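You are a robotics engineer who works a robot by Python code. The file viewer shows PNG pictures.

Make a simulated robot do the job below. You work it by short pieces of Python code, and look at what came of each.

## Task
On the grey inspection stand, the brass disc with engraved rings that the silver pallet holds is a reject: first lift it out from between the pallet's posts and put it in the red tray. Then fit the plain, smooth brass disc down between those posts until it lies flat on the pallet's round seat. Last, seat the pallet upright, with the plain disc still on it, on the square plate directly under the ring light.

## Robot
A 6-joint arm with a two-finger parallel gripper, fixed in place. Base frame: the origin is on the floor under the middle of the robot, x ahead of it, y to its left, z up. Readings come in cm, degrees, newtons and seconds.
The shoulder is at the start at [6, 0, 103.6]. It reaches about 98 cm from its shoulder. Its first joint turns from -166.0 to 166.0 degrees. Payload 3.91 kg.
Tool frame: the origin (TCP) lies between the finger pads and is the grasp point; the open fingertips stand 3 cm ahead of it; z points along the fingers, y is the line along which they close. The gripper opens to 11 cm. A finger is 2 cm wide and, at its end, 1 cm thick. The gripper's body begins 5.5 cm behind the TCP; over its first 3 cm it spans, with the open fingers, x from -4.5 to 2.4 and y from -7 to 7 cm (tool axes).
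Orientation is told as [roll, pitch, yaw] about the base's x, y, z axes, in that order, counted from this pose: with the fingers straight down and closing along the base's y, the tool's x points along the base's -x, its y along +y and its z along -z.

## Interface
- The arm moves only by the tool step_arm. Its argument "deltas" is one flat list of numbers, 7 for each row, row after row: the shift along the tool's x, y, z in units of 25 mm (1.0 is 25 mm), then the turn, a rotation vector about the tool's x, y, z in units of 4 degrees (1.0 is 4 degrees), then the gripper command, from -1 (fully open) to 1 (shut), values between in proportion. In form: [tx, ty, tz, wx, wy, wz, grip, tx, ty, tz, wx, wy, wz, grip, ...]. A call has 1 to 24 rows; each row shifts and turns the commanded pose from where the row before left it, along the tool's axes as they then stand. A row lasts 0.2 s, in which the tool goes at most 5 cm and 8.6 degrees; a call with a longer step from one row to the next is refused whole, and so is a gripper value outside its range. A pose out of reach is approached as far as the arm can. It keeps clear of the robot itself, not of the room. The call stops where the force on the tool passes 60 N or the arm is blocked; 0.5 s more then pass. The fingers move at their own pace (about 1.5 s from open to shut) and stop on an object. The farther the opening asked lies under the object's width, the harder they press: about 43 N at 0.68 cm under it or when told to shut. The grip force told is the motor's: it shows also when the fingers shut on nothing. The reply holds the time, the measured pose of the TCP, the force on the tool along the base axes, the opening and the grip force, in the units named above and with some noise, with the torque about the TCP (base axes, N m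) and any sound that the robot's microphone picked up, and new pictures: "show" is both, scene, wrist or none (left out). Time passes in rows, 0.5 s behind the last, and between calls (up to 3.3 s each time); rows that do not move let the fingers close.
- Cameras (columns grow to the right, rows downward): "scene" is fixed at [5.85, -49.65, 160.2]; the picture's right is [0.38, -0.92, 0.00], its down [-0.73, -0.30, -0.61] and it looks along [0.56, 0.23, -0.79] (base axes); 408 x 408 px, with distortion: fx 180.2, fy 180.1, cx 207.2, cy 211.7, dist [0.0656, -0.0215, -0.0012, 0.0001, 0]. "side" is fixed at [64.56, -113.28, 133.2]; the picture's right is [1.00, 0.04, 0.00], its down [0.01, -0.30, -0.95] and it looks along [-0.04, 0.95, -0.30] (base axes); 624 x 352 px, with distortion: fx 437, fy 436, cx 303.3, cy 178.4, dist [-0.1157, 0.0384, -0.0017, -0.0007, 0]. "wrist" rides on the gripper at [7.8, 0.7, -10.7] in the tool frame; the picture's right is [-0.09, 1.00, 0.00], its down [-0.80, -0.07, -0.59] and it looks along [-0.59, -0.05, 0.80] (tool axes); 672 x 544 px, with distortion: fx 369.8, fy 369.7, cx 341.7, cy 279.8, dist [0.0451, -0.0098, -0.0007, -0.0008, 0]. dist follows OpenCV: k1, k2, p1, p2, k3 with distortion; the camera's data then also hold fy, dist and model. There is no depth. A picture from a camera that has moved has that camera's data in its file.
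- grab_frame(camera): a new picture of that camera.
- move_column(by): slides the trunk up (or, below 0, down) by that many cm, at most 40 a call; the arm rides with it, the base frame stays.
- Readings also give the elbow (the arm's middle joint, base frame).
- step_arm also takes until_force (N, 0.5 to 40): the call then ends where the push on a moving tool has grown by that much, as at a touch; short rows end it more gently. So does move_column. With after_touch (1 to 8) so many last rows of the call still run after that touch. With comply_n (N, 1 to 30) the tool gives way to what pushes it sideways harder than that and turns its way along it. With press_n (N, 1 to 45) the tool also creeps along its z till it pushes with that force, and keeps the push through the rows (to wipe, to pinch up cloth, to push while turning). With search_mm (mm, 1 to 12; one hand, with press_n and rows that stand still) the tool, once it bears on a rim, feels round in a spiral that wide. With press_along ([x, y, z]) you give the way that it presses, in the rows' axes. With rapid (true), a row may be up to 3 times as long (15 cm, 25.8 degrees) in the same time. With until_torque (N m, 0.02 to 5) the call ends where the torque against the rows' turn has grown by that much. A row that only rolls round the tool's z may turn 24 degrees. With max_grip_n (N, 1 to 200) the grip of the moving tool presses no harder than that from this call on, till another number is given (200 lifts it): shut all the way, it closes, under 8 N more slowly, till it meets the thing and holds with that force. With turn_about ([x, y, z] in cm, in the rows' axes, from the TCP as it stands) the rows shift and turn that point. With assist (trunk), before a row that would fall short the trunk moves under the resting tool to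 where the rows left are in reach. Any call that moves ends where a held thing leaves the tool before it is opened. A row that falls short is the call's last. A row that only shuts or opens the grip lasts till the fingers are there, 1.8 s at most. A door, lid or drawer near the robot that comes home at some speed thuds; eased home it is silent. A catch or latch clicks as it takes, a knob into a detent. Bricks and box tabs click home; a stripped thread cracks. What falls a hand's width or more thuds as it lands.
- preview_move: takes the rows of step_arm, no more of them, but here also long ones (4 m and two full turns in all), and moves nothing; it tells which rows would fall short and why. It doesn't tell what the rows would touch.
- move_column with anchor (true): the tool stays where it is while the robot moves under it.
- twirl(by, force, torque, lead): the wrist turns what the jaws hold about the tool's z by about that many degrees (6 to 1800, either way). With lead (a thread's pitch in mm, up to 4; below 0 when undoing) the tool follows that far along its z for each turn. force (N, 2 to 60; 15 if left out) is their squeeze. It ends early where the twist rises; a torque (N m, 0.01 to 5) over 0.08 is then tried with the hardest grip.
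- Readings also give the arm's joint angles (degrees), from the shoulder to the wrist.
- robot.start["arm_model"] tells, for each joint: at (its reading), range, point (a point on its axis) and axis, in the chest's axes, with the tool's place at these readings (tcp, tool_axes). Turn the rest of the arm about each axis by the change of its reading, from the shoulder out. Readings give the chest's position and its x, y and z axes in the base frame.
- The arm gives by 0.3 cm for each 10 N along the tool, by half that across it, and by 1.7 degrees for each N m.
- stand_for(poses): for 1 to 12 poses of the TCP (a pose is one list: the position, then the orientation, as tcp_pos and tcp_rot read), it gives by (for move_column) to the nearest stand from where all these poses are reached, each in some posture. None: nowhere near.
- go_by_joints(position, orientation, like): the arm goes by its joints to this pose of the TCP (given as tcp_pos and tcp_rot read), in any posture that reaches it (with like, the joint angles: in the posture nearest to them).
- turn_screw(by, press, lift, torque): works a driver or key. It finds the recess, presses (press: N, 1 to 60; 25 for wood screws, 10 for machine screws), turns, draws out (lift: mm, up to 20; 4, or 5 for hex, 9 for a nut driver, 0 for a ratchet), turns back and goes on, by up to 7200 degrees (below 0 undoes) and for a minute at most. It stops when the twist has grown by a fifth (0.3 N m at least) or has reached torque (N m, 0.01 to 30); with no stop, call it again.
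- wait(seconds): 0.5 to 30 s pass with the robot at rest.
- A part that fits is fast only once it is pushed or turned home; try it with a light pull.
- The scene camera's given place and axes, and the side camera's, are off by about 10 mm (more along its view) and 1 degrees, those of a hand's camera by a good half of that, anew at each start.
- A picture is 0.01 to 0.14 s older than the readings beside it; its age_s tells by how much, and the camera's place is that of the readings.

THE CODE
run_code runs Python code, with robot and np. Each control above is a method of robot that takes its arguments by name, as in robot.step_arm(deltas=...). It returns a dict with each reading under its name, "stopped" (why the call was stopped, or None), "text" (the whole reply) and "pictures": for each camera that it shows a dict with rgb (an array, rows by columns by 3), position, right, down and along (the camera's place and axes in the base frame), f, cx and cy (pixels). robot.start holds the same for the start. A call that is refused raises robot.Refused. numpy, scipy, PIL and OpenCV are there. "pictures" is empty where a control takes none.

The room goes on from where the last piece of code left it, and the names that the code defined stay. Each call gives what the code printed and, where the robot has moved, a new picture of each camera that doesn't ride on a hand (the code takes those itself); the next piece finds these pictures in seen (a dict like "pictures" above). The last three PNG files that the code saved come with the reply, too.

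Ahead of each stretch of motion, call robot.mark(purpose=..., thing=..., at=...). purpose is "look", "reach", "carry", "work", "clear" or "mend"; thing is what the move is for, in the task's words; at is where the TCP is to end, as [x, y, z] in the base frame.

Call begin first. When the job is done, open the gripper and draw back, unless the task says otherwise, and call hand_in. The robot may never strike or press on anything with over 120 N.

Request:
begin()

```text
The code runs in /workdir/runs/start0.
time_s: 0.0
tcp_pos: [47.33, -13.49, 126.49]
tcp_rot: [0.0, 0.0, -0.1]
force: [0.6, -0.1, -0.2]
moment: [0.02, 0.01, 0.03]
width: 11.01
grasp_force: 0.1
joint angles: [18.2, 3.8, 0.0, 86.2, 0.0, 90.0, -18.2]
elbow: [12.17, -1.9, 143.23]
trunk travel left (down, up): [-46.1, 14.9]
chest position: [-0.01, 0.05, 103.53]
chest axes: [[1.0, 0.0004, -0.0001], [-0.0004, 1.0, 0.0], [0.0001, 0.0, 1.0]]
at 0 s; pictures: scene, side
```

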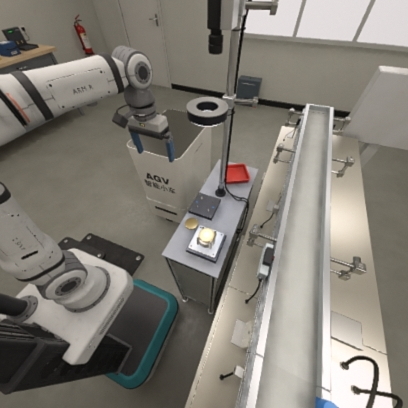

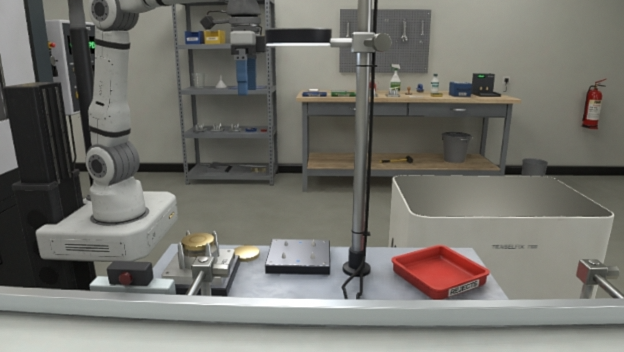

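```python
from PIL import Image
import cv2
print(robot.start.keys())
print(robot.start['arm_model'])
P=robot.start['pictures']
for k,v in P.items(): print(k,{a:b for a,b in v.items() if a!='rgb'})
def crop(p,box,s,name):
    im=Image.fromarray(np.asarray(p['rgb']).astype(np.uint8)).crop(box)
    im=im.resize((im.width*s,im.height*s),Image.BICUBIC); im.save(name)
crop(P['scene'],(150,140,280,290),7,'a.png')
crop(P['side'],(140,200,360,310),5,'b.png')
w=robot.grab_frame(camera='wrist')
print(w.keys())
W=w['pictures']['wrist'];print({a:b for a,b in W.items() if a!='rgb'})
Image.fromarray(W['rgb']).save('c.png')
```

```text
dict_keys(['stopped', 'text', 'time_s', 'tcp_pos', 'tcp_rot', 'force', 'moment', 'width', 'grasp_force', 'joint angles', 'elbow', 'trunk travel left (down, up)', 'chest position', 'chest axes', 'pictures', 'arm_model'])
{'at': [18.17, 3.82, 0.0, 86.23, 0.0, 89.95, -18.19], 'range': [[-164.0, 164.0], [-84.0, 118.0], [0.0, 0.0], [2.0, 147.0], [-164.0, 164.0], [-115.0, 115.0], [-172.0, 172.0]], 'point': [[5.99, 0.0, -15.98], [5.99, 0.0, 0.02], [6.75, -0.25, 11.99], [12.1, -2.01, 39.68], [23.35, -5.7, 43.45], [47.26, -13.55, 43.43], [47.26, -13.55, 36.43]], 'axis': [[0.0001, 0.0, -1.0], [0.3118, 0.9501, 0.0], [0.0, 0.0, 0.0], [0.3118, 0.9501, 0.0], [0.9501, -0.3118, -0.0007], [0.3118, 0.9501, 0.0], [0.0001, 0.0, -1.0]], 'slides': [False, False, False, False, False, False, False], 'tcp': [47.26, -13.55, 22.93], 'tool_axes': [[-1.0, -0.0003, -0.0001], [-0.0003, 1.0, 0.0], [0.0001, 0.0, -1.0]]}
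scene {'position': array([  5.85, -49.65, 160.2 ]), 'right': array([ 0.3807, -0.9247,  0.    ]), 'down': array([-0.7348, -0.3025, -0.6071]), 'along': array([ 0.5614,  0.2311, -0.7946]), 'f': 180.2, 'cx': 207.2, 'cy': 211.7, 'fy': 180.1, 'dist': array([ 0.0656, -0.0215, -0.0012,  0.0001,  0.    ]), 'model': 'radial', 'age_s': 0.098}
wrist {'position': array([ 39.38, -12.88, 137.07]), 'right': array([ 8.740e-02,  9.962e-01, -4.000e-04]), 'down': array([ 0.8021, -0.0701,  0.5931]), 'along': array([ 0.5908, -0.0521, -0.8052]), 'f': 369.8, 'cx': 341.7, 'cy': 279.8, 'fy': 369.7, 'dist': array([ 0.0451, -0.0098, -0.0007, -0.0008,  0.    ]), 'model': 'radial', 'age_s': 0.021}
side {'position': array([  64.56, -113.28,  133.2 ]), 'right': array([0.9991, 0.0419, 0.    ]), 'down': array([ 0.0125, -0.2969, -0.9548]), 'along': array([-0.04  ,  0.954 , -0.2971]), 'f': 437.0, 'cx': 303.3, 'cy': 178.4, 'fy': 436.0, 'dist': array([-0.1157,  0.0384, -0.0017, -0.0007,  0.    ]), 'model': 'radial', 'age_s': 0.101}
dict_keys(['stopped', 'text', 'taken', 'pictures'])
{'position': array([ 39.38, -12.88, 137.07]), 'right': array([ 8.740e-02,  9.962e-01, -4.000e-04]), 'down': array([ 0.8021, -0.0701,  0.5931]), 'along': array([ 0.5908, -0.0521, -0.8052]), 'f': 369.8, 'cx': 341.7, 'cy': 279.8, 'fy': 369.7, 'dist': array([ 0.0451, -0.0098, -0.0007, -0.0008,  0.    ]), 'model': 'radial', 'age_s': 0.021}
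at 0 s; pictures: a.png, b.png, c.png
```

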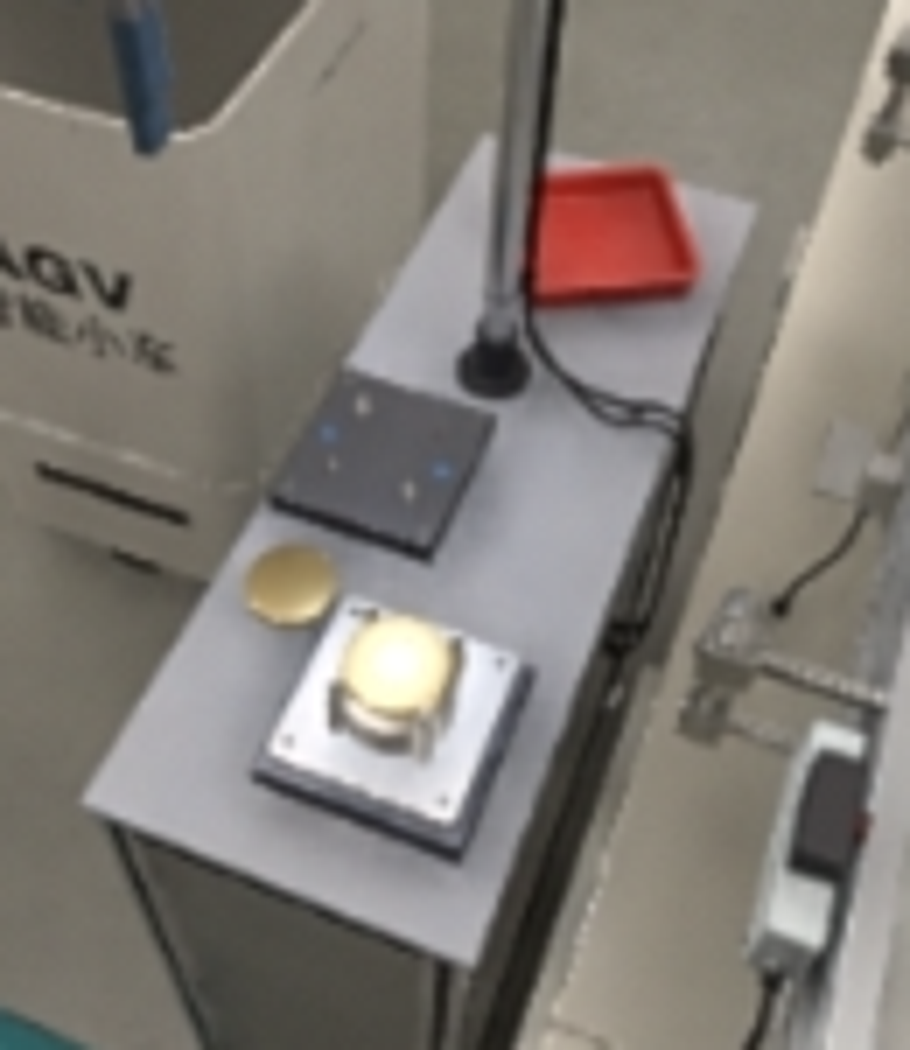

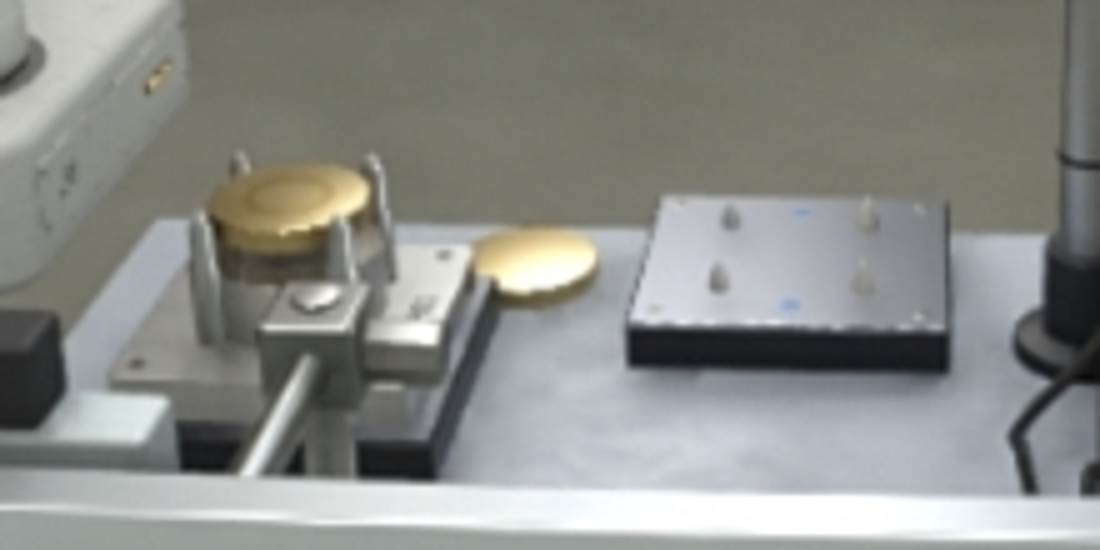

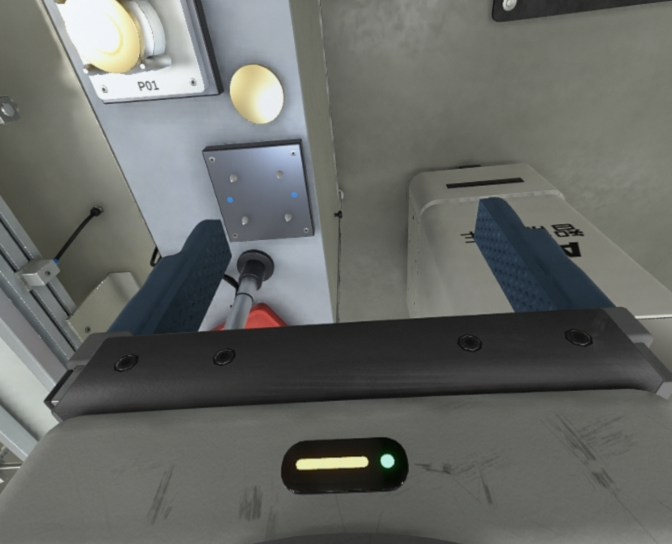

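```python
from scipy.spatial.transform import Rotation as Rot
from scipy.optimize import least_squares
from PIL import ImageDraw
def K(p): return np.array([[p['f'],0,p['cx']],[0,p.get('fy',p['f']),p['cy']],[0,0,1.]])
def Rc(p): return np.array([p['right'],p['down'],p['along']],float)
def ray(p,uv):
    x=cv2.undistortPointsIter(np.array([[uv]],float),K(p),np.array(p['dist'],float),None,None,(3,50,1e-9))[0,0]
    d=Rc(p).T@np.array([x[0],x[1],1]); return np.array(p['position'],float),d/np.linalg.norm(d)
def proj(p,X):
    X=np.atleast_2d(np.array(X,float)); c=(X-np.array(p['position']))@Rc(p).T
    return cv2.projectPoints(c,np.zeros(3),np.zeros(3),K(p),np.array(p['dist'],float))[0][:,0]
def onz(p,uv,z):
    o,d=ray(p,uv); return o+d*(z-o[2])/d[2]
def tri(obs):
    A=np.zeros((3,3));b=np.zeros(3);rs=[ray(p,uv) for p,uv in obs]
    for o,d in rs:
        M=np.eye(3)-np.outer(d,d);A+=M;b+=M@o
    X=np.linalg.solve(A,b)
    return X.round(2),[round(np.linalg.norm(np.cross(X-o,d)),2) for o,d in rs]
def zoom(p,box,s,name,pts=None,step=10,gain=1):
    a=np.clip(np.asarray(p['rgb']).astype(float)*gain,0,255).astype(np.uint8)
    im=Image.fromarray(a).crop(box)
    im=im.resize((im.width*s,im.height*s),Image.BICUBIC); d=ImageDraw.Draw(im)
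    for u in range((box[0]//step+1)*step,box[2],step):
        x=(u-box[0]+.5)*s; d.line([(x,0),(x,8)],fill=(255,255,0)); d.text((x+2,8),str(u),fill=(255,0,255))
    for v in range((box[1]//step+1)*step,box[3],step):
        y=(v-box[1]+.5)*s; d.line([(0,y),(8,y)],fill=(255,255,0)); d.text((9,y-5),str(v),fill=(255,0,255))
    if pts is not None:
        for u,v in pts:
            x=(u-box[0]+.5)*s;y=(v-box[1]+.5)*s; d.ellipse([x-1.5,y-1.5,x+1.5,y+1.5],fill=(255,0,0))
    im.save(name)
def avg(cam,n=8):
    fs=[robot.grab_frame(camera=cam)['pictures'][cam] for i in range(n)]
    p=dict(fs[-1]); p['rgb']=np.mean([f['rgb'] for f in fs],0).round().astype(np.uint8)
    for k in ['position','right','down','along']: p[k]=np.mean([f[k] for f in fs],0)
    return p
S0=avg('scene');D0=avg('side');W0=avg('wrist')
zoom(W0,(50,0,340,290),4,'a.png',step=20)
zoom(D0,(150,215,270,305),9,'b.png')
zoom(D0,(250,215,510,305),5,'c.png')
```

```text
at 0 s; pictures: a.png, b.png, c.png
```

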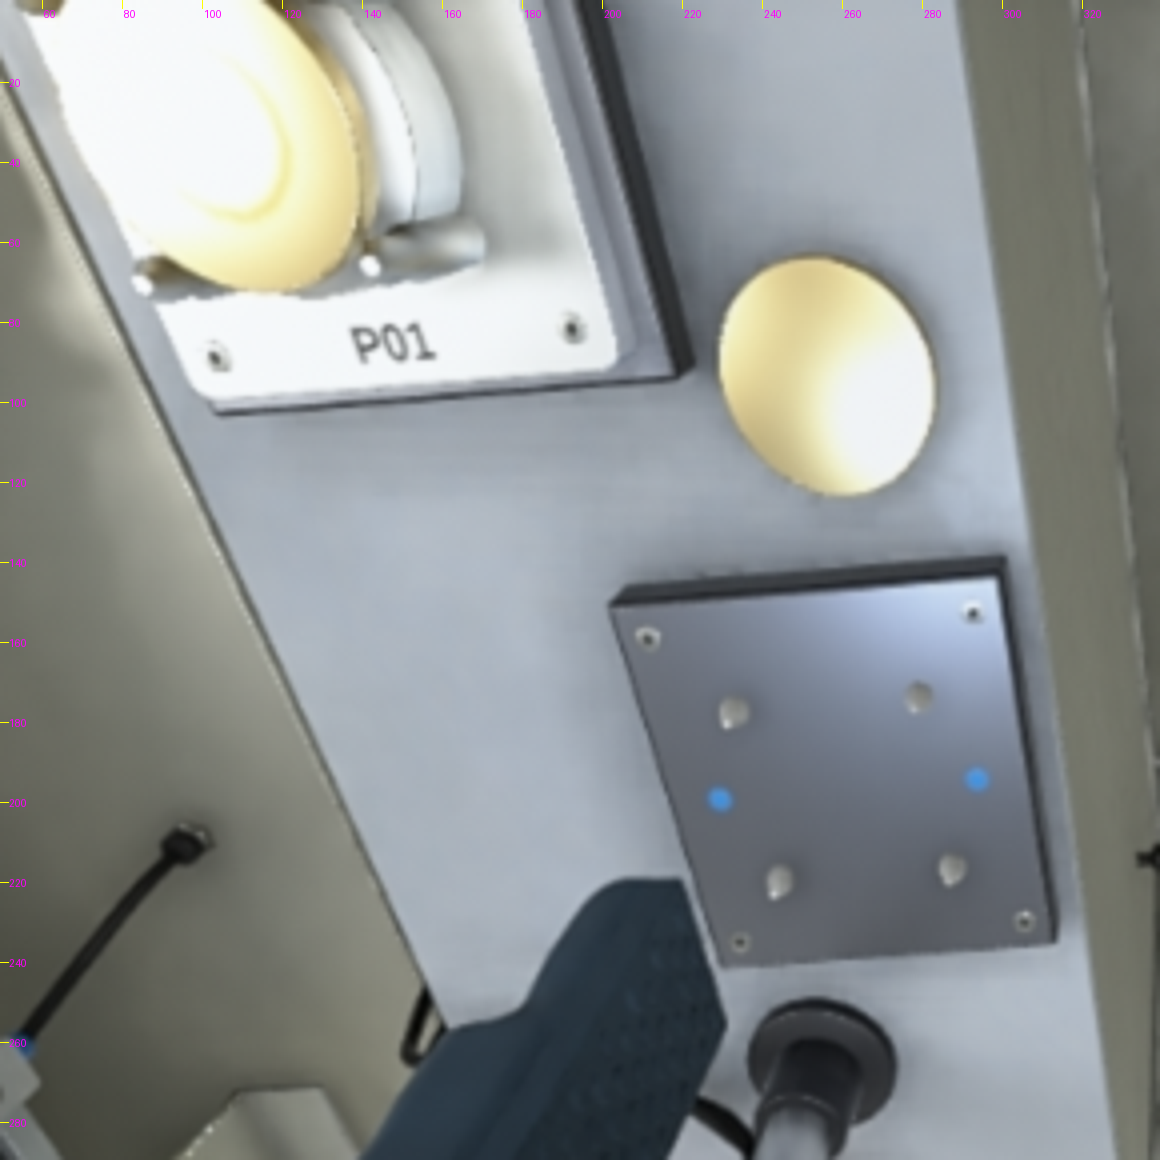

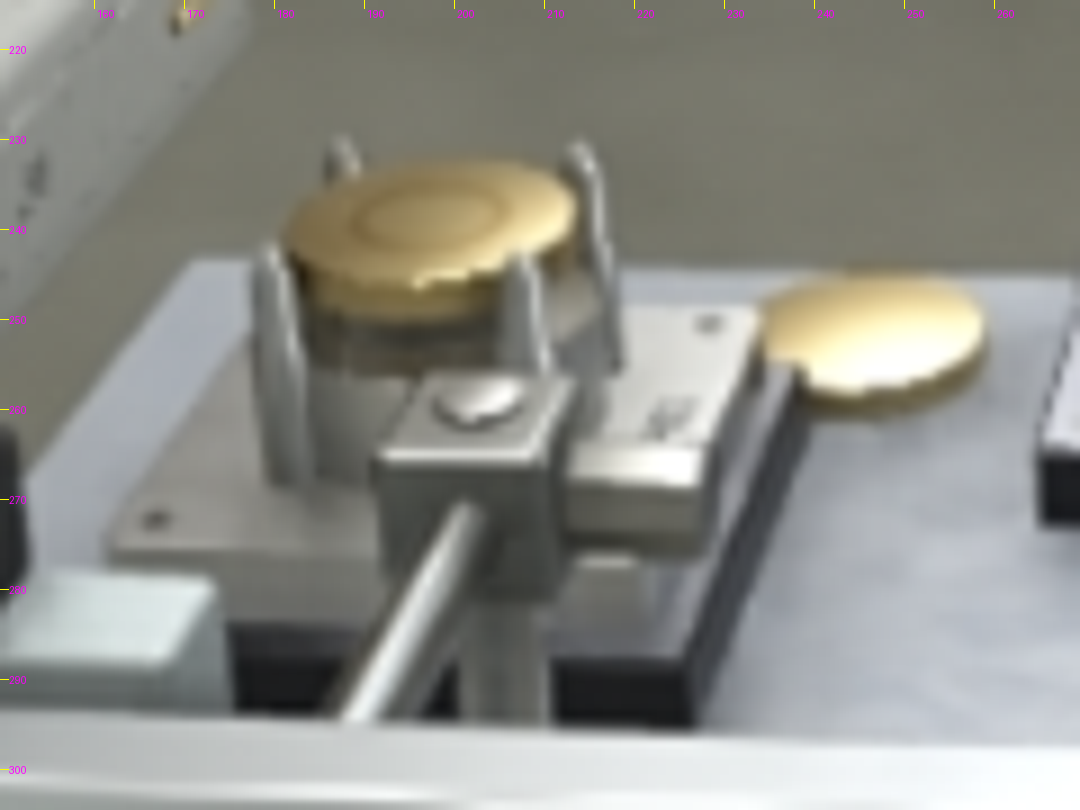

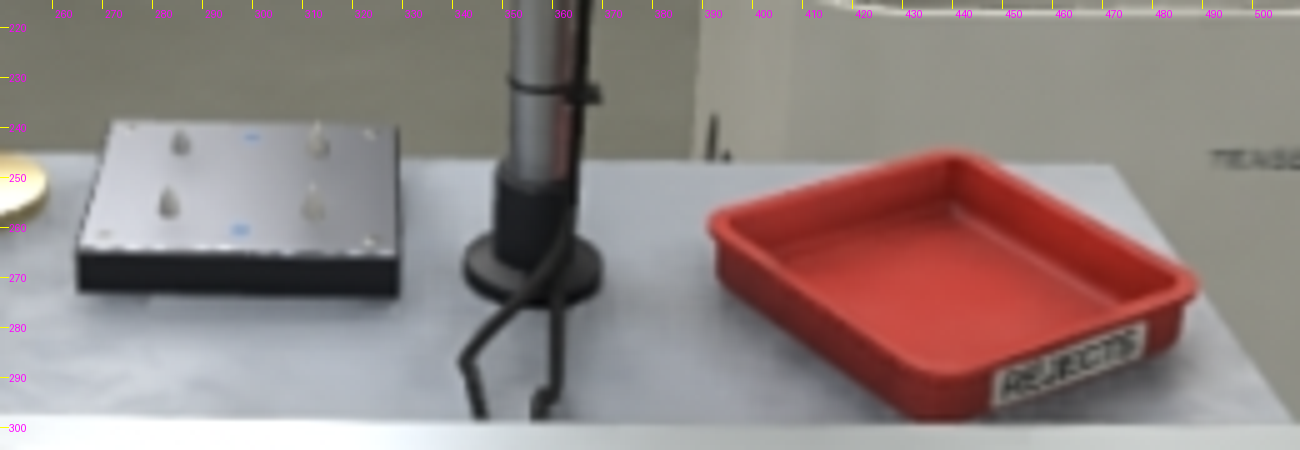

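```python
zoom(S0,(175,185,235,270),13,'a.png',step=5)
zoom(S0,(175,80,265,210),8,'b.png',step=10)
zoom(D0,(220,0,420,110),6,'c.png',step=10)
```

```text
at 0 s; pictures: a.png, b.png, c.png
```

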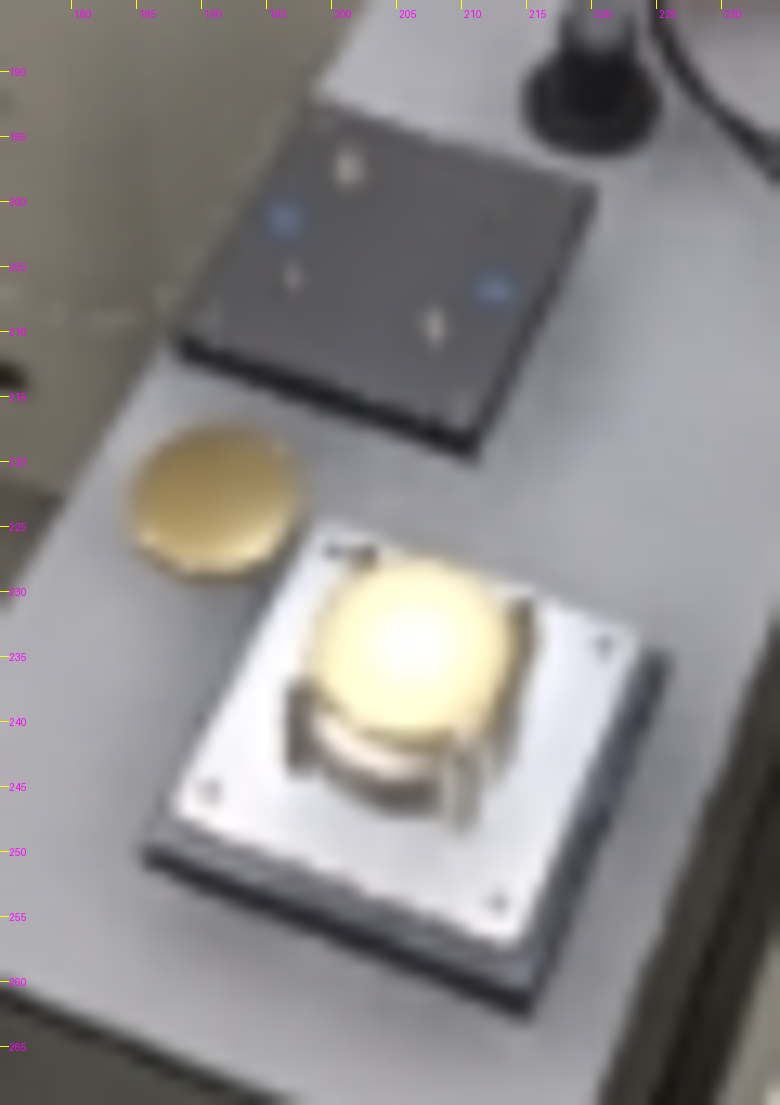

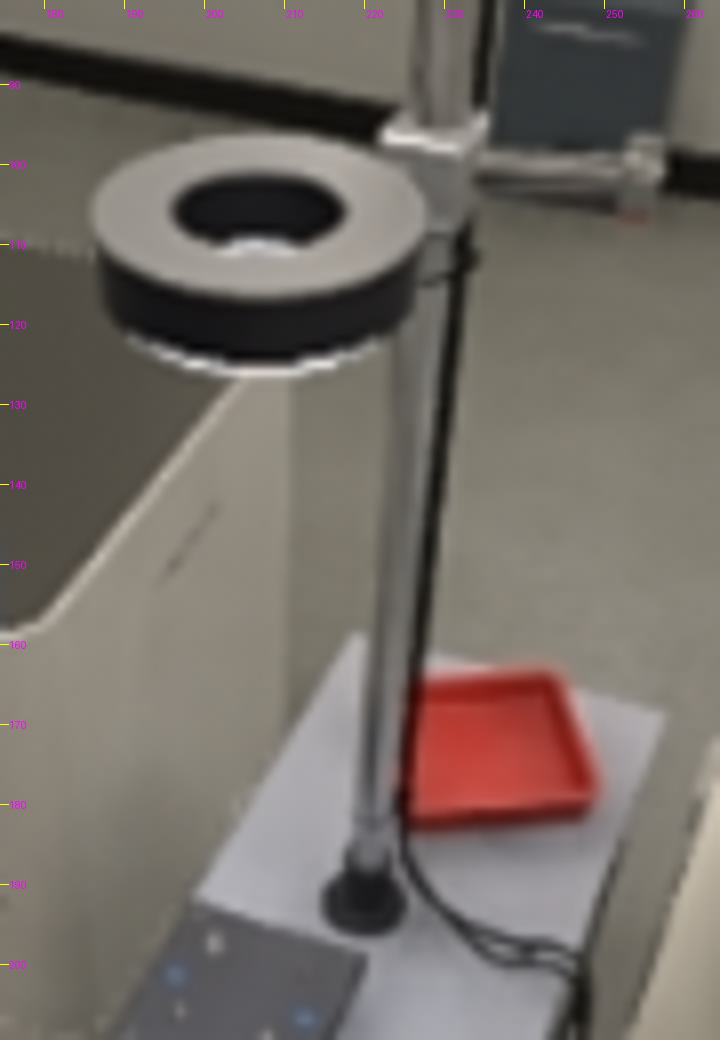

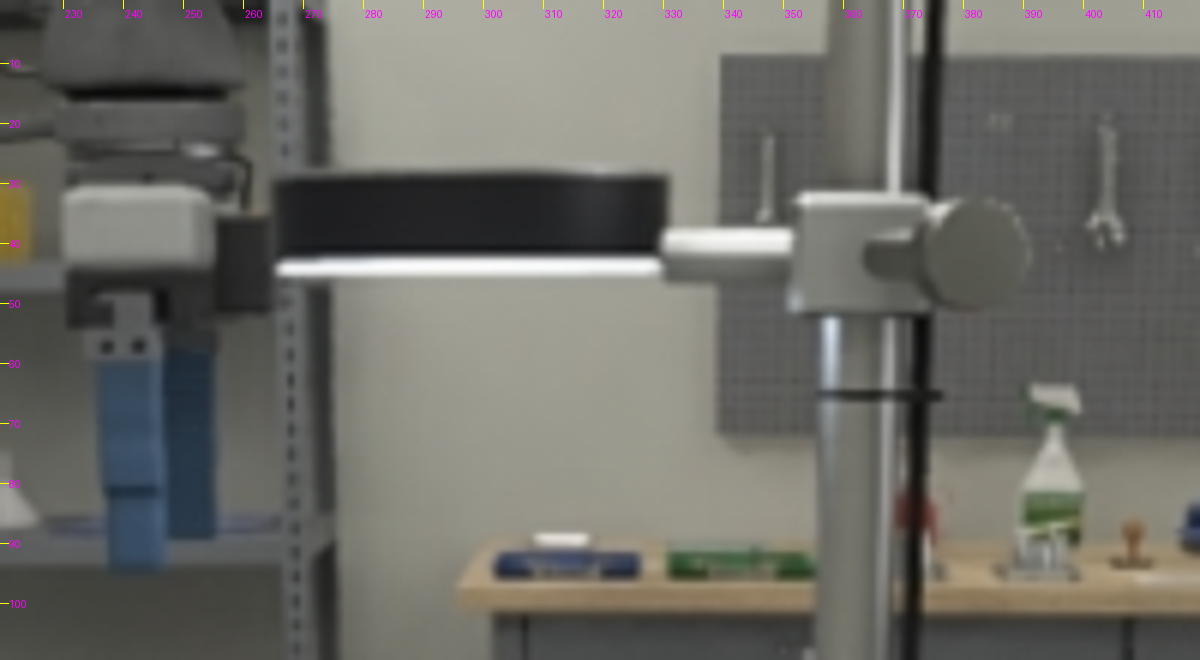

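```python
F={
'blue-':{'W0':(229.5,199.25),'D':(297.5,260.5),'S':(212.5,206.8)},
'blue+':{'W0':(293.75,194.25),'D':(299.9,241.9),'S':(196.5,201.3)},
'c--':{'W0':(202,150.75),'D':(265.1,264.9),'S':(211,218.1)},
'c-+':{'W0':(299,143.75),'D':(271.7,238.5),'S':(188,210.4)},
'c++':{'W0':(313.25,235),'D':(329.1,239.7)},
'c+-':{'W0':(230,241.5),'D':(329.3,265.3),'S':(220.5,198.9)},
'h++':{'W0':(192.5,81.75),'D':(228.3,250.4),'S':(200.3,226.8)},
'h+-':{'W0':(103.5,88.75),'S':(220.9,234.1)},
'h--':{'D':(166.7,272.2),'S':(212.8,254)},
'plain':{'W0':(256.5,93.5),'D':(246,251.3),'S':(191,222.6)},
'rej':{'D':(197.3,238.8),'S':(206.2,234.2)},
'ring':{'D':(298,28.5),'S':(206.8,105.8)},
'tray+-':{'D':(488,271),'S':(244,163.5)},
'tray--':{'D':(437,289),'S':(249.5,180)},
'stand++':{'D':(472,247.3),'S':(219,158.5)},
'pole':{'D':(356,266.5),'S':(220,192),'W0':(255,266)},
}
C={'W0':W0,'D':D0,'S':S0}
for k,v in F.items(): print(k,tri([(C[c],uv) for c,uv in v.items()]))
tcp=np.array(robot.start['tcp_pos'])
print(proj(D0,[tcp+[0,-6,-3],tcp+[0,6,-3]]),proj(S0,[tcp+[0,-6,-3],tcp+[0,6,-3]]))
print(proj(W0,[tcp+[-1,-5.5,-3],tcp+[1,-5.5,-3],tcp+[-1,5.5,-3],tcp+[1,5.5,-3]]))
zoom(S0,(100,80,190,170),10,'a.png',step=5)
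zoom(W0,(150,170,560,340),3,'b.png',step=20)
zoom(D0,(180,0,300,110),8,'c.png',step=10)
```

```text
blue- (array([ 59.78, -30.28,  89.03]), [np.float64(0.26), np.float64(0.07), np.float64(0.21)])
blue+ (array([ 59.84, -21.31,  89.14]), [np.float64(0.35), np.float64(0.09), np.float64(0.31)])
c-- (array([ 53.11, -32.07,  88.79]), [np.float64(0.25), np.float64(0.05), np.float64(0.23)])
c-+ (array([ 53.12, -19.62,  88.98]), [np.float64(0.22), np.float64(0.06), np.float64(0.2)])
c++ (array([ 66.49, -19.46,  88.77]), [np.float64(0.25), np.float64(0.25)])
c+- (array([ 66.48, -32.12,  88.93]), [np.float64(0.28), np.float64(0.11), np.float64(0.18)])
h++ (array([ 45.15, -29.92,  90.99]), [np.float64(0.24), np.float64(0.18), np.float64(0.37)])
h+- (array([ 45.13, -39.75,  91.2 ]), [np.float64(0.29), np.float64(0.29)])
h-- (array([ 35.18, -40.11,  91.09]), [np.float64(0.28), np.float64(0.28)])
plain (array([ 47.55, -23.87,  87.74]), [np.float64(0.44), np.float64(0.16), np.float64(0.33)])
rej (array([ 40.19, -35.1 ,  95.99]), [np.float64(0.15), np.float64(0.15)])
ring (array([ 59.9 , -27.3 , 135.91]), [np.float64(0.15), np.float64(0.15)])
tray+- (array([ 98.37, -35.88,  89.98]), [np.float64(0.07), np.float64(0.07)])
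tray-- (array([ 86.22, -42.54,  89.62]), [np.float64(0.36), np.float64(0.36)])
stand++ (array([101.03, -18.82,  86.99]), [np.float64(0.02), np.float64(0.02)])
pole (array([ 72.22, -29.87,  87.53]), [np.float64(0.14), np.float64(0.26), np.float64(0.39)])
[[241.26810629  90.84090566]
 [250.14862523  85.64754931]] [[170.20322174 158.74200704]
 [138.93906299 150.02956913]]
[[208.92741406 230.03451472]
 [222.59134912 269.72698497]
 [479.80304212 208.6727845 ]
 [473.41712332 251.40910236]]
at 0 s; pictures: a.png, b.png, c.png
```

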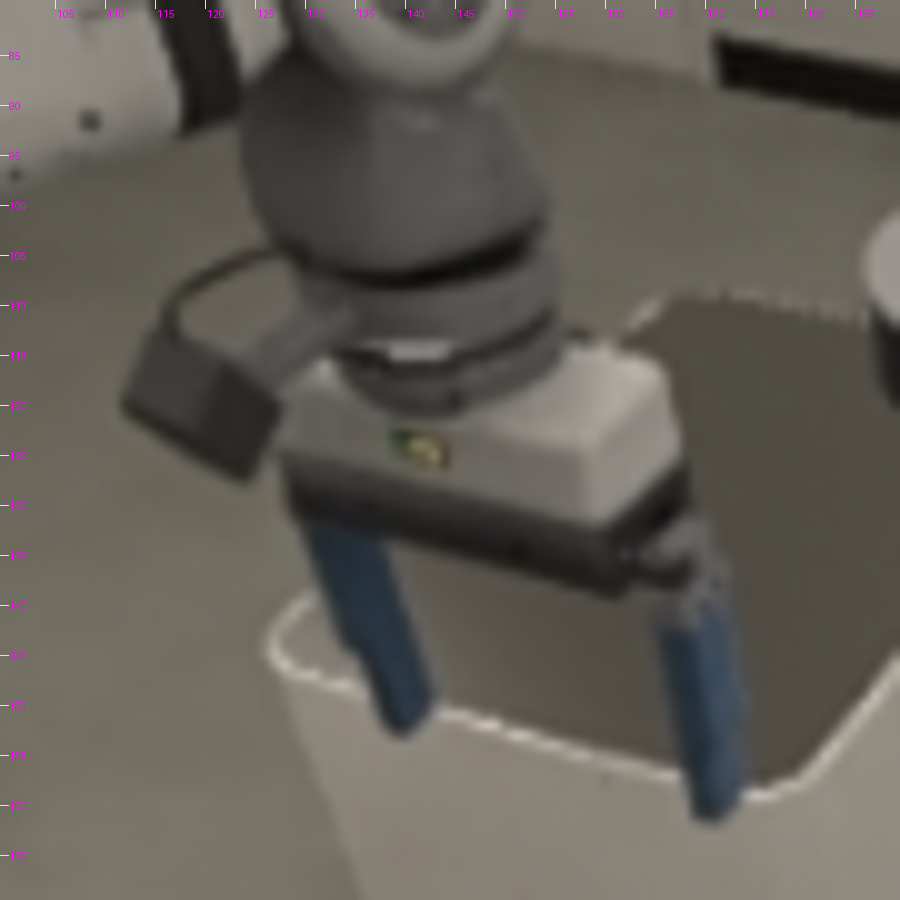

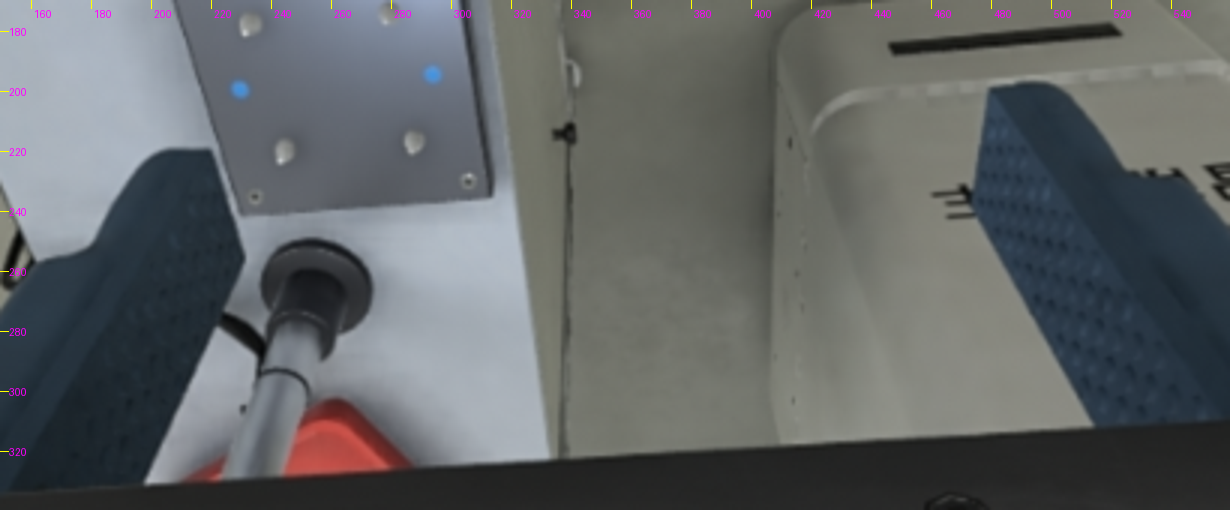

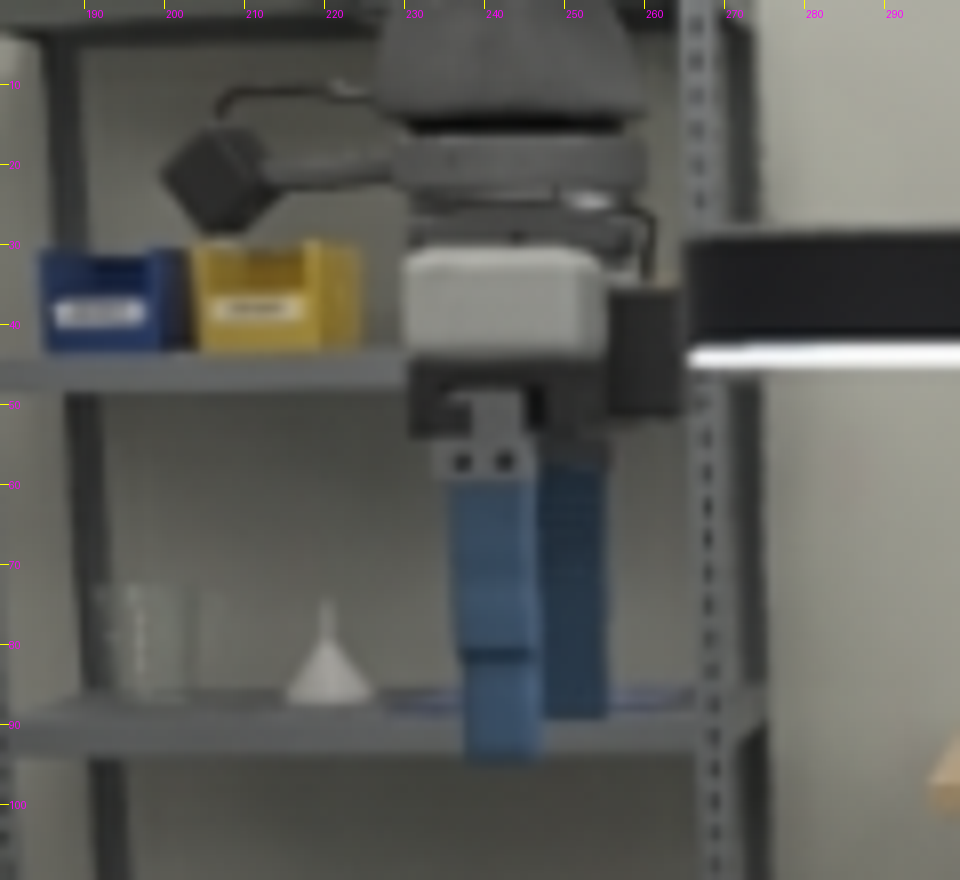

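```python
for n,uv in dict(L=(391,259.5),far=(439,244.5),R=(489,271),near=(437,290)).items(): print(n,onz(D0,uv,89.9).round(1))
print('wrist tray corner',tri([(W0,(262,303)),(D0,(391,259.5))]))
print('agv',tri([(S0,(178,158.5)),(D0,(411,214))]),tri([(S0,(127,143)),(D0,(394,178))]))
print('pole clamp',tri([(S0,(228.5,95.5)),(D0,(363,31.5))]))
AM=robot.start['arm_model']
def fk(q,chest=np.array([0,0.05,103.53])):
    R=np.eye(3);t=np.zeros(3);pts=[]
    for i in range(7):
        p=np.array(AM['point'][i]);a=np.array(AM['axis'][i])
        pts.append(R@p+t+chest)
        if np.linalg.norm(a)<.5: continue
        Ri=Rot.from_rotvec(a/np.linalg.norm(a)*np.radians(q[i]-AM['at'][i])).as_matrix()
        t=t+R@(p-Ri@p);R=R@Ri
    return R@np.array(AM['tcp'])+t+chest,R@np.array(AM['tool_axes']).T,np.array(pts)
R0=np.diag([-1.,1,-1])
def RT(rpy): return Rot.from_euler('xyz',rpy,degrees=True).as_matrix()@R0
def rpy(R): return Rot.from_matrix(R@R0).as_euler('xyz',degrees=True)
def ik(p,e,q0=None,chest=np.array([0,0.05,103.53])):
    idx=[0,1,3,4,5,6];q0=np.array(AM['at'] if q0 is None else q0,float);Rt=RT(e)
    def f(x):
        q=np.zeros(7);q[idx]=x;pp,R,_=fk(q,chest)
        return np.r_[pp-p,20*Rot.from_matrix(R@Rt.T).as_rotvec()]
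    rg=np.array(AM['range'])[idx]
    s=least_squares(f,np.clip(q0[idx],rg[:,0]+.01,rg[:,1]-.01),bounds=(rg[:,0],rg[:,1]));q=np.zeros(7);q[idx]=s.x
    return q,np.linalg.norm(s.fun)
print(RT([0,-40,0])[:,2])
for disc,e in [((40.2,-35,95.5),(0,-40,0)),((40.2,-35,95.5),(0,-45,0)),((40.2,-35,95.5),(0,-45,-90))]+[((88.5,-31.5,88),(0,-t,-y)) for t in (35,40,45,50) for y in (45,55,65)]:
    p=np.array(disc)-2.5*RT(e)[:,2]
    q,err=ik(p,e);pts=fk(q)[2]
    print(disc,e,q.round(0),round(err,2),'elbow',pts[3].round(0),'wrist',pts[5].round(1), robot.stand_for(poses=[list(p)+list(e)])['text'][:60])
zoom(D0,(370,160,624,310),4,'a.png',step=20)
Image.fromarray(S0['rgb']).resize((1224,1224),Image.BICUBIC).save('b.png')
```

```text
L [ 79.5 -30.9  89.9]
far [ 91.5 -23.5  89.9]
R [ 98.7 -35.6  89.9]
near [ 86.4 -42.8  89.9]
wrist tray corner (array([ 79.22, -29.87,  88.92]), [np.float64(0.66), np.float64(0.66)])
agv (array([91.5 ,  6.51, 85.73]), [np.float64(0.49), np.float64(0.49)]) (array([93.47, 48.63, 84.42]), [np.float64(1.17), np.float64(1.17)])
pole clamp (array([ 71.79, -30.27, 135.12]), [np.float64(0.38), np.float64(0.38)])
[ 0.64278761  0.         -0.76604444]
(40.2, -35, 95.5) (0, -40, 0) [  61.   17.    0.  127.   70.   37. -120.] 0.0 elbow [ 13. -13. 141.] wrist [ 25.4 -35.  113.1] by: 0.0
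(40.2, -35, 95.5) (0, -45, 0) [  63.   18.    0.  129.   79.   40. -130.] 0.0 elbow [ 13. -14. 141.] wrist [ 23.9 -35.  111.8] by: 0.0
(40.2, -35, 95.5) (0, -45, -90) [ 29.  17.   0. 129. -80.  39. 130.] 0.0 elbow [ 20.  -7. 141.] wrist [ 40.2 -18.7 111.8] by: 0.0
(88.5, -31.5, 88) (0, -35, -45) [ 17.  74.   0.  28. -21.  48.  38.] 0.0 elbow [ 44. -11. 111.] wrist [ 79.2 -22.2 106.8] by: None
(88.5, -31.5, 88) (0, -35, -55) [ 15.  82.   0.  11. -25.  60.  47.] 0.34 elbow [ 45. -11. 105.] wrist [ 80.5 -20.6 106.7] by: None
(88.5, -31.5, 88) (0, -35, -65) [ 14.  82.   0.  11. -29.  62.  58.] 1.51 elbow [ 45. -10. 105.] wrist [ 80.9 -19.2 106.4] by: None
(88.5, -31.5, 88) (0, -40, -45) [ 16.  70.   0.  39. -30.  39.  47.] 0.0 elbow [ 43. -11. 114.] wrist [ 78.  -21.  105.6] by: None
(88.5, -31.5, 88) (0, -40, -55) [ 15.  75.   0.  28. -33.  50.  56.] 0.0 elbow [ 44. -10. 110.] wrist [ 80.  -19.4 105.6] by: None
(88.5, -31.5, 88) (0, -40, -65) [ 13.  83.   0.  11. -35.  61.  61.] 0.76 elbow [ 45.  -9. 105.] wrist [ 81.2 -18.  105.4] by: None
(88.5, -31.5, 88) (0, -45, -45) [ 16.  67.   0.  46. -41.  32.  58.] 0.0 elbow [ 43. -10. 116.] wrist [ 77.  -20.  104.3] by: None
(88.5, -31.5, 88) (0, -45, -55) [ 14.  72.   0.  37. -43.  43.  66.] 0.0 elbow [ 44.  -9. 113.] wrist [ 79.2 -18.2 104.3] by: None
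(88.5, -31.5, 88) (0, -45, -65) [ 13.  84.   0.  11. -40.  60.  65.] 0.08 elbow [ 45.  -9. 104.] wrist [ 81.5 -16.8 104.2] by: None
(88.5, -31.5, 88) (0, -50, -45) [ 15.  66.   0.  52. -55.  28.  72.] 0.0 elbow [ 43. -10. 117.] wrist [ 76.  -19.  102.8] by: 0.0
(88.5, -31.5, 88) (0, -50, -55) [ 13.  70.   0.  43. -54.  39.  77.] 0.0 elbow [ 44.  -9. 114.] wrist [ 78.4 -17.1 102.8] by: None
(88.5, -31.5, 88) (0, -50, -65) [ 12.  78.   0.  27. -50.  53.  77.] 0.0 elbow [ 45.  -8. 108.] wrist [ 81.1 -15.5 102.8] by: None
at 0 s; pictures: scene, side, a.png, b.png
```

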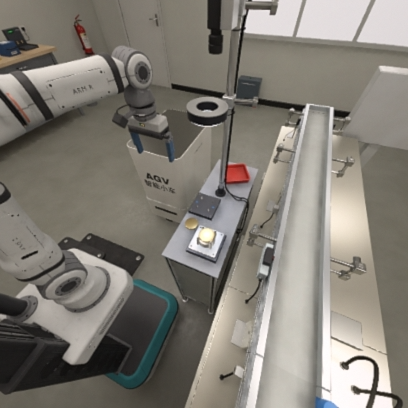

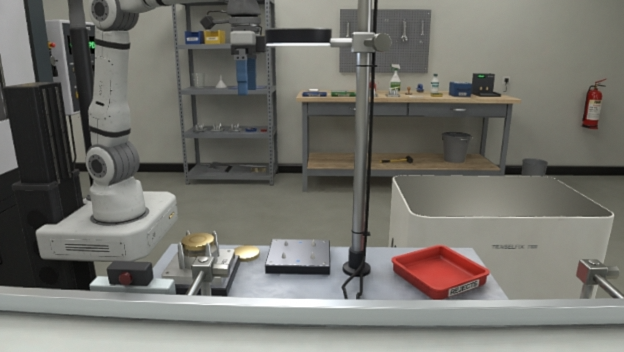

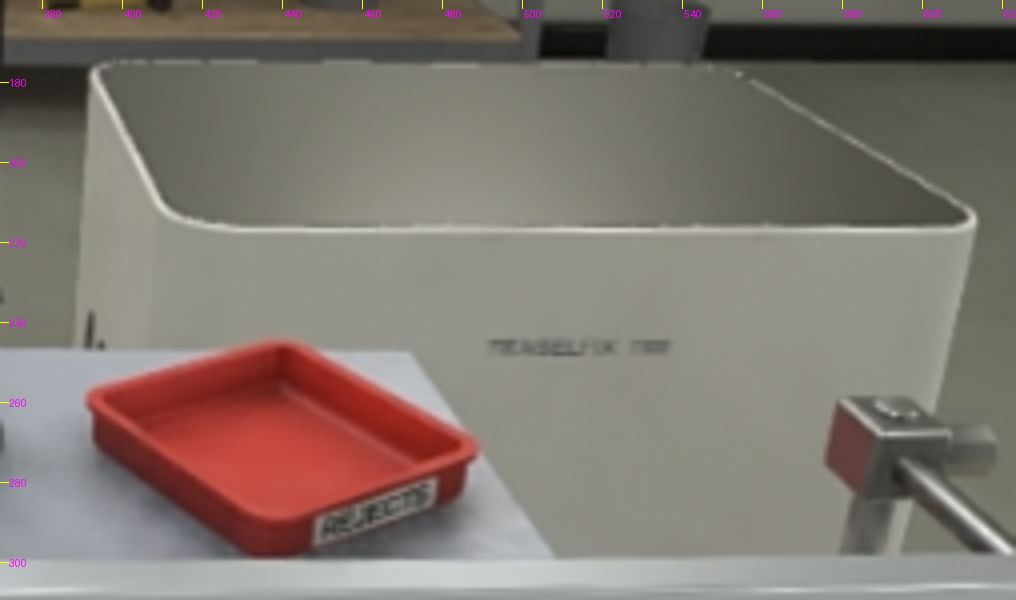

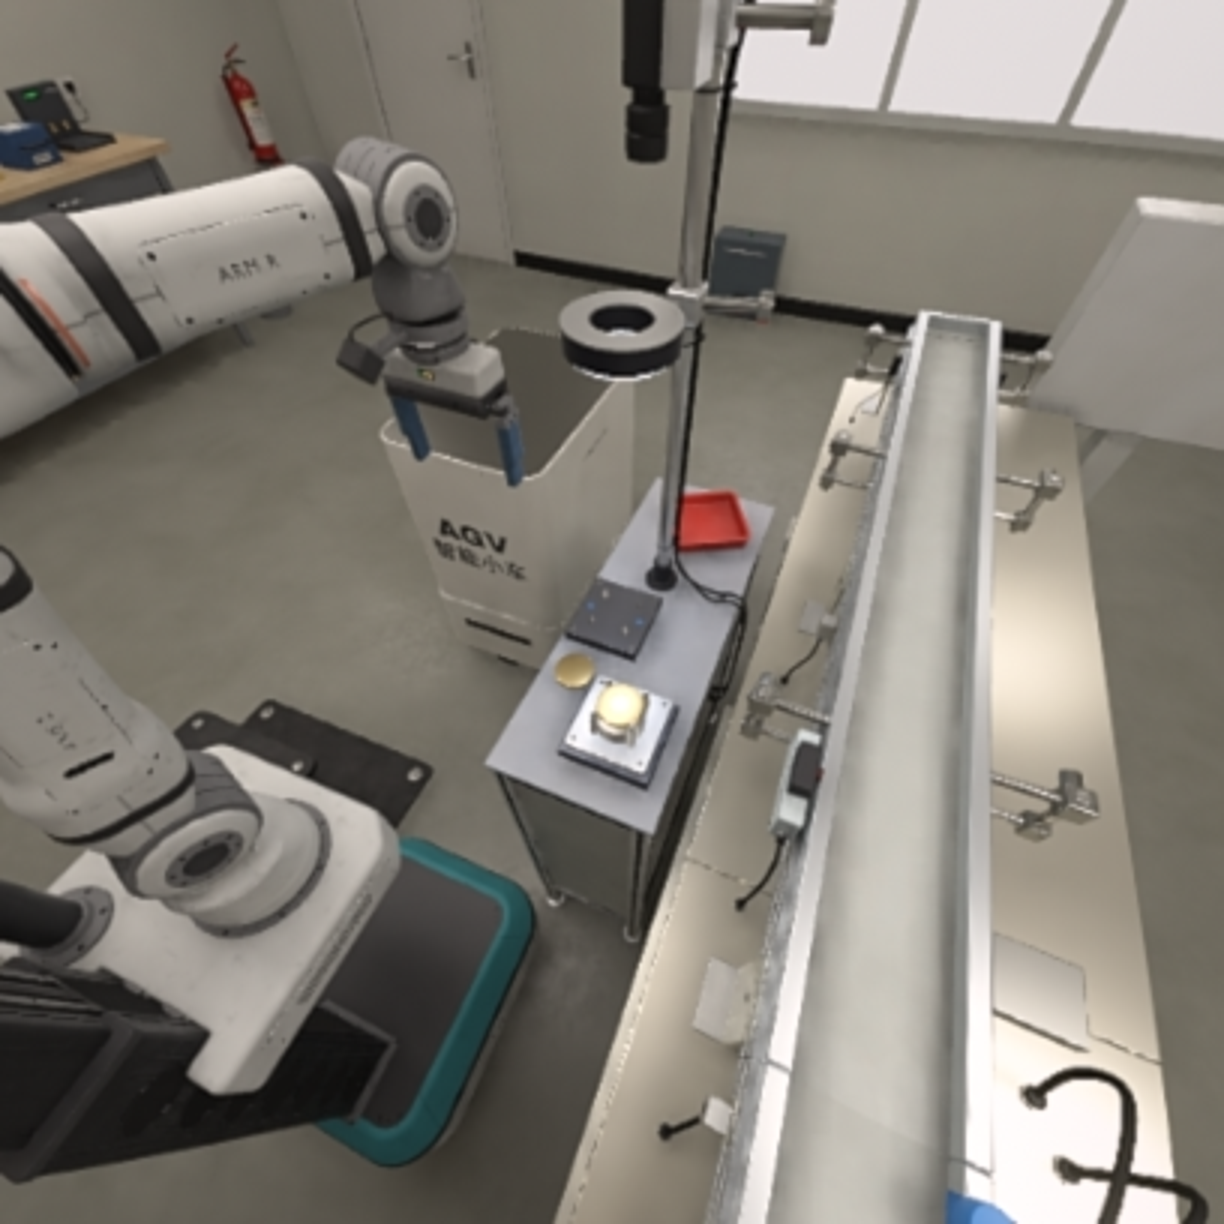

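```python
from scipy.spatial.transform import Slerp
from scipy.interpolate import PchipInterpolator, CubicSpline
def g_of(w): return float(np.clip(1-2*w/11.,-1,1))
def rows_from(p,R,poses):
    out=[];p=np.array(p,float)
    for pp,RR,g in poses:
        d=R.T@(np.array(pp)-p)/2.5; w=np.degrees(Rot.from_matrix(R.T@RR).as_rotvec())/4
        out+=[*map(float,d),*map(float,w),float(g)];p=np.array(pp,float);R=RR
    return out
cur_p=np.array(robot.start['tcp_pos']);cur_R=RT(robot.start['tcp_rot'])
def tcp_for(disc,e,off=2.5): return np.array(disc)-off*RT(e)[:,2]
for t,y,d in [(40,45,(88,-31.8)),(45,45,(88,-31.8)),(45,52,(88,-31.8)),(45,59,(88,-31.8)),(40,52,(88,-31.8))]:
    way=[((40.2,-35,95.5),(0,-t,0)),((40.2,-35,100),(0,-t,0)),((62,-16,100),(0,-t,-10)),((82,-16,98),(0,-t,-25)),((*d,94),(0,-t,-y)),((*d,88),(0,-t,-y))]
    r=robot.preview_move(deltas=rows_from(cur_p,cur_R,[(tcp_for(a,e),RT(e),-1) for a,e in way]))
    print(t,y,r['text'])
print(r.keys())
```

```text
40 45 every row is in reach
45 45 every row is in reach
45 52 every row is in reach
45 59 every row is in reach
40 52 every row is in reach
dict_keys(['stopped', 'text', 'every row is in reach', 'pictures'])
at 0 s; pictures: scene, side
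```

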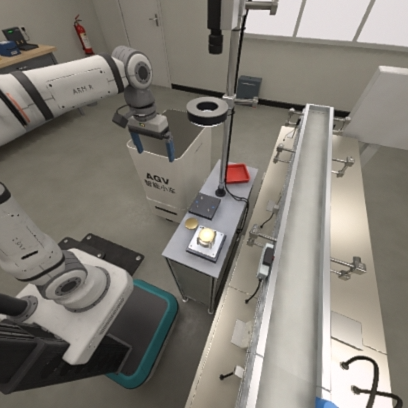

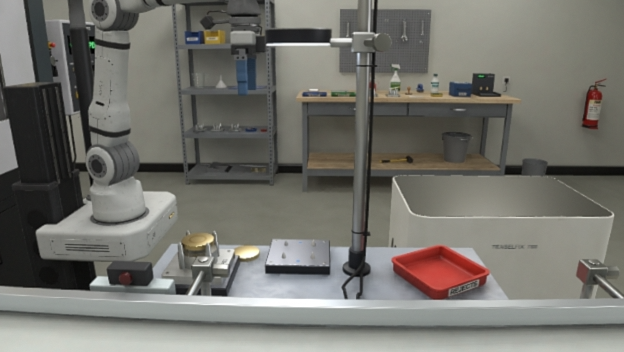

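```python
ST={'p':np.array(robot.start['tcp_pos'],float),'e':np.array(robot.start['tcp_rot'],float),'g':-1.}
def curve(way,blend):
    W=[np.r_[ST['p'],ST['e']]]+[np.r_[a,b].astype(float) for a,b in way]
    pts=[W[0]]
    def line(a,b): return [a+(b-a)*t for t in np.linspace(0,1,40)[1:]]
    for i in range(1,len(W)-1):
        b=blend[i-1] if hasattr(blend,'__len__') else blend
        la=np.linalg.norm((W[i]-W[i-1])[:3]);lb=np.linalg.norm((W[i+1]-W[i])[:3])
        A=W[i]+(W[i-1]-W[i])*min(.5,b/la);B=W[i]+(W[i+1]-W[i])*min(.5,b/lb)
        pts+=line(pts[-1],A);pts+=[(1-t)**2*A+2*t*(1-t)*W[i]+t*t*B for t in np.linspace(0,1,30)[1:]]
    pts+=line(pts[-1],W[-1]);return np.array(pts)
def plan(way,v=15,w=28,blend=4,ramp=.5):
    c=curve(way,blend);Rs=Rot.from_euler('xyz',c[:,3:],degrees=True)
    dt=np.maximum(np.linalg.norm(np.diff(c[:,:3],axis=0),axis=1)/v,np.degrees((Rs[:-1].inv()*Rs[1:]).magnitude())/w)+1e-9
    s=np.r_[0,np.cumsum(dt)];n=max(2,int(np.ceil((s[-1]+ramp)/.2)));T=n*.2
    t=np.linspace(0,T,n*20+1);vel=np.minimum(1,np.minimum(t,T-t)/ramp);u=np.r_[0,np.cumsum((vel[1:]+vel[:-1])/2)];u=u/u[-1]*s[-1]
    return np.array([[np.interp(x,s,c[:,k]) for k in range(6)] for x in u[20::20]])
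LOG=[]
def run(pl,g=None,**kw):
    gs=np.broadcast_to(ST['g'] if g is None else g,(len(pl),))
    r=robot.step_arm(deltas=rows_from(ST['p'],RT(ST['e']),[(x[:3],RT(x[3:]),gg) for x,gg in zip(pl,gs)]),**kw)
    ST['g']=float(gs[-1])
    if r['stopped']: ST['p']=np.array(r['tcp_pos'],float);ST['e']=np.array(r['tcp_rot'],float)
    else: ST['p']=pl[-1,:3].copy();ST['e']=pl[-1,3:].copy()
    LOG.append(r);tell(r);print('  aimed',pl[-1].round(2),len(pl),'rows');return r
def tell(r): print({k:r.get(k) for k in ['time_s','tcp_pos','tcp_rot','force','moment','width','grasp_force','joint angles','stopped']})
def joints(pl,q=None):
    q=np.array(LOG[-1]['joint angles'] if LOG else AM['at']) if q is None else q
    for x in pl:
        q,err=ik(x[:3],x[3:],q);pts=fk(q)[2];print(x.round(1),q.round(0),round(err,2),'el',pts[3].round(0),'wr',pts[5].round(0))
robot.mark(purpose='reach',thing='brass disc with engraved rings',at=[38.5,-35,97.4])
pl=plan([((37.5,-31,111),(0,-12,0))])
r=run(pl)
W1=avg('wrist');D1=avg('side');S1=avg('scene');r1=r
Image.fromarray(W1['rgb']).resize((1344,1088),Image.BICUBIC).save('a.png')
print({a:b for a,b in W1.items() if a!='rgb'})
```

```text
{'time_s': 2.6, 'tcp_pos': [37.41, -31.18, 110.92], 'tcp_rot': [-0.2, -12.0, 0.5], 'force': [0.2, -0.2, -0.1], 'moment': [0.02, -0.03, -0.03], 'width': 11.01, 'grasp_force': 0.0, 'joint angles': [48.9, 3.6, 0.0, 111.5, 10.7, 57.4, -54.4], 'stopped': None}
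  aimed [ 37.5 -31.  111.    0.  -12.    0. ] 11 rows
{'position': array([ 27.61, -30.51, 119.69]), 'right': array([0.0816, 0.9965, 0.0178]), 'down': array([ 0.6603, -0.0674,  0.748 ]), 'along': array([ 0.7465, -0.0493, -0.6635]), 'f': 369.8, 'cx': 341.7, 'cy': 279.8, 'fy': 369.7, 'dist': array([ 0.0451, -0.0098, -0.0007, -0.0008,  0.    ]), 'model': 'radial', 'age_s': 0.018}
at 3 s; pictures: scene, side, a.png
```

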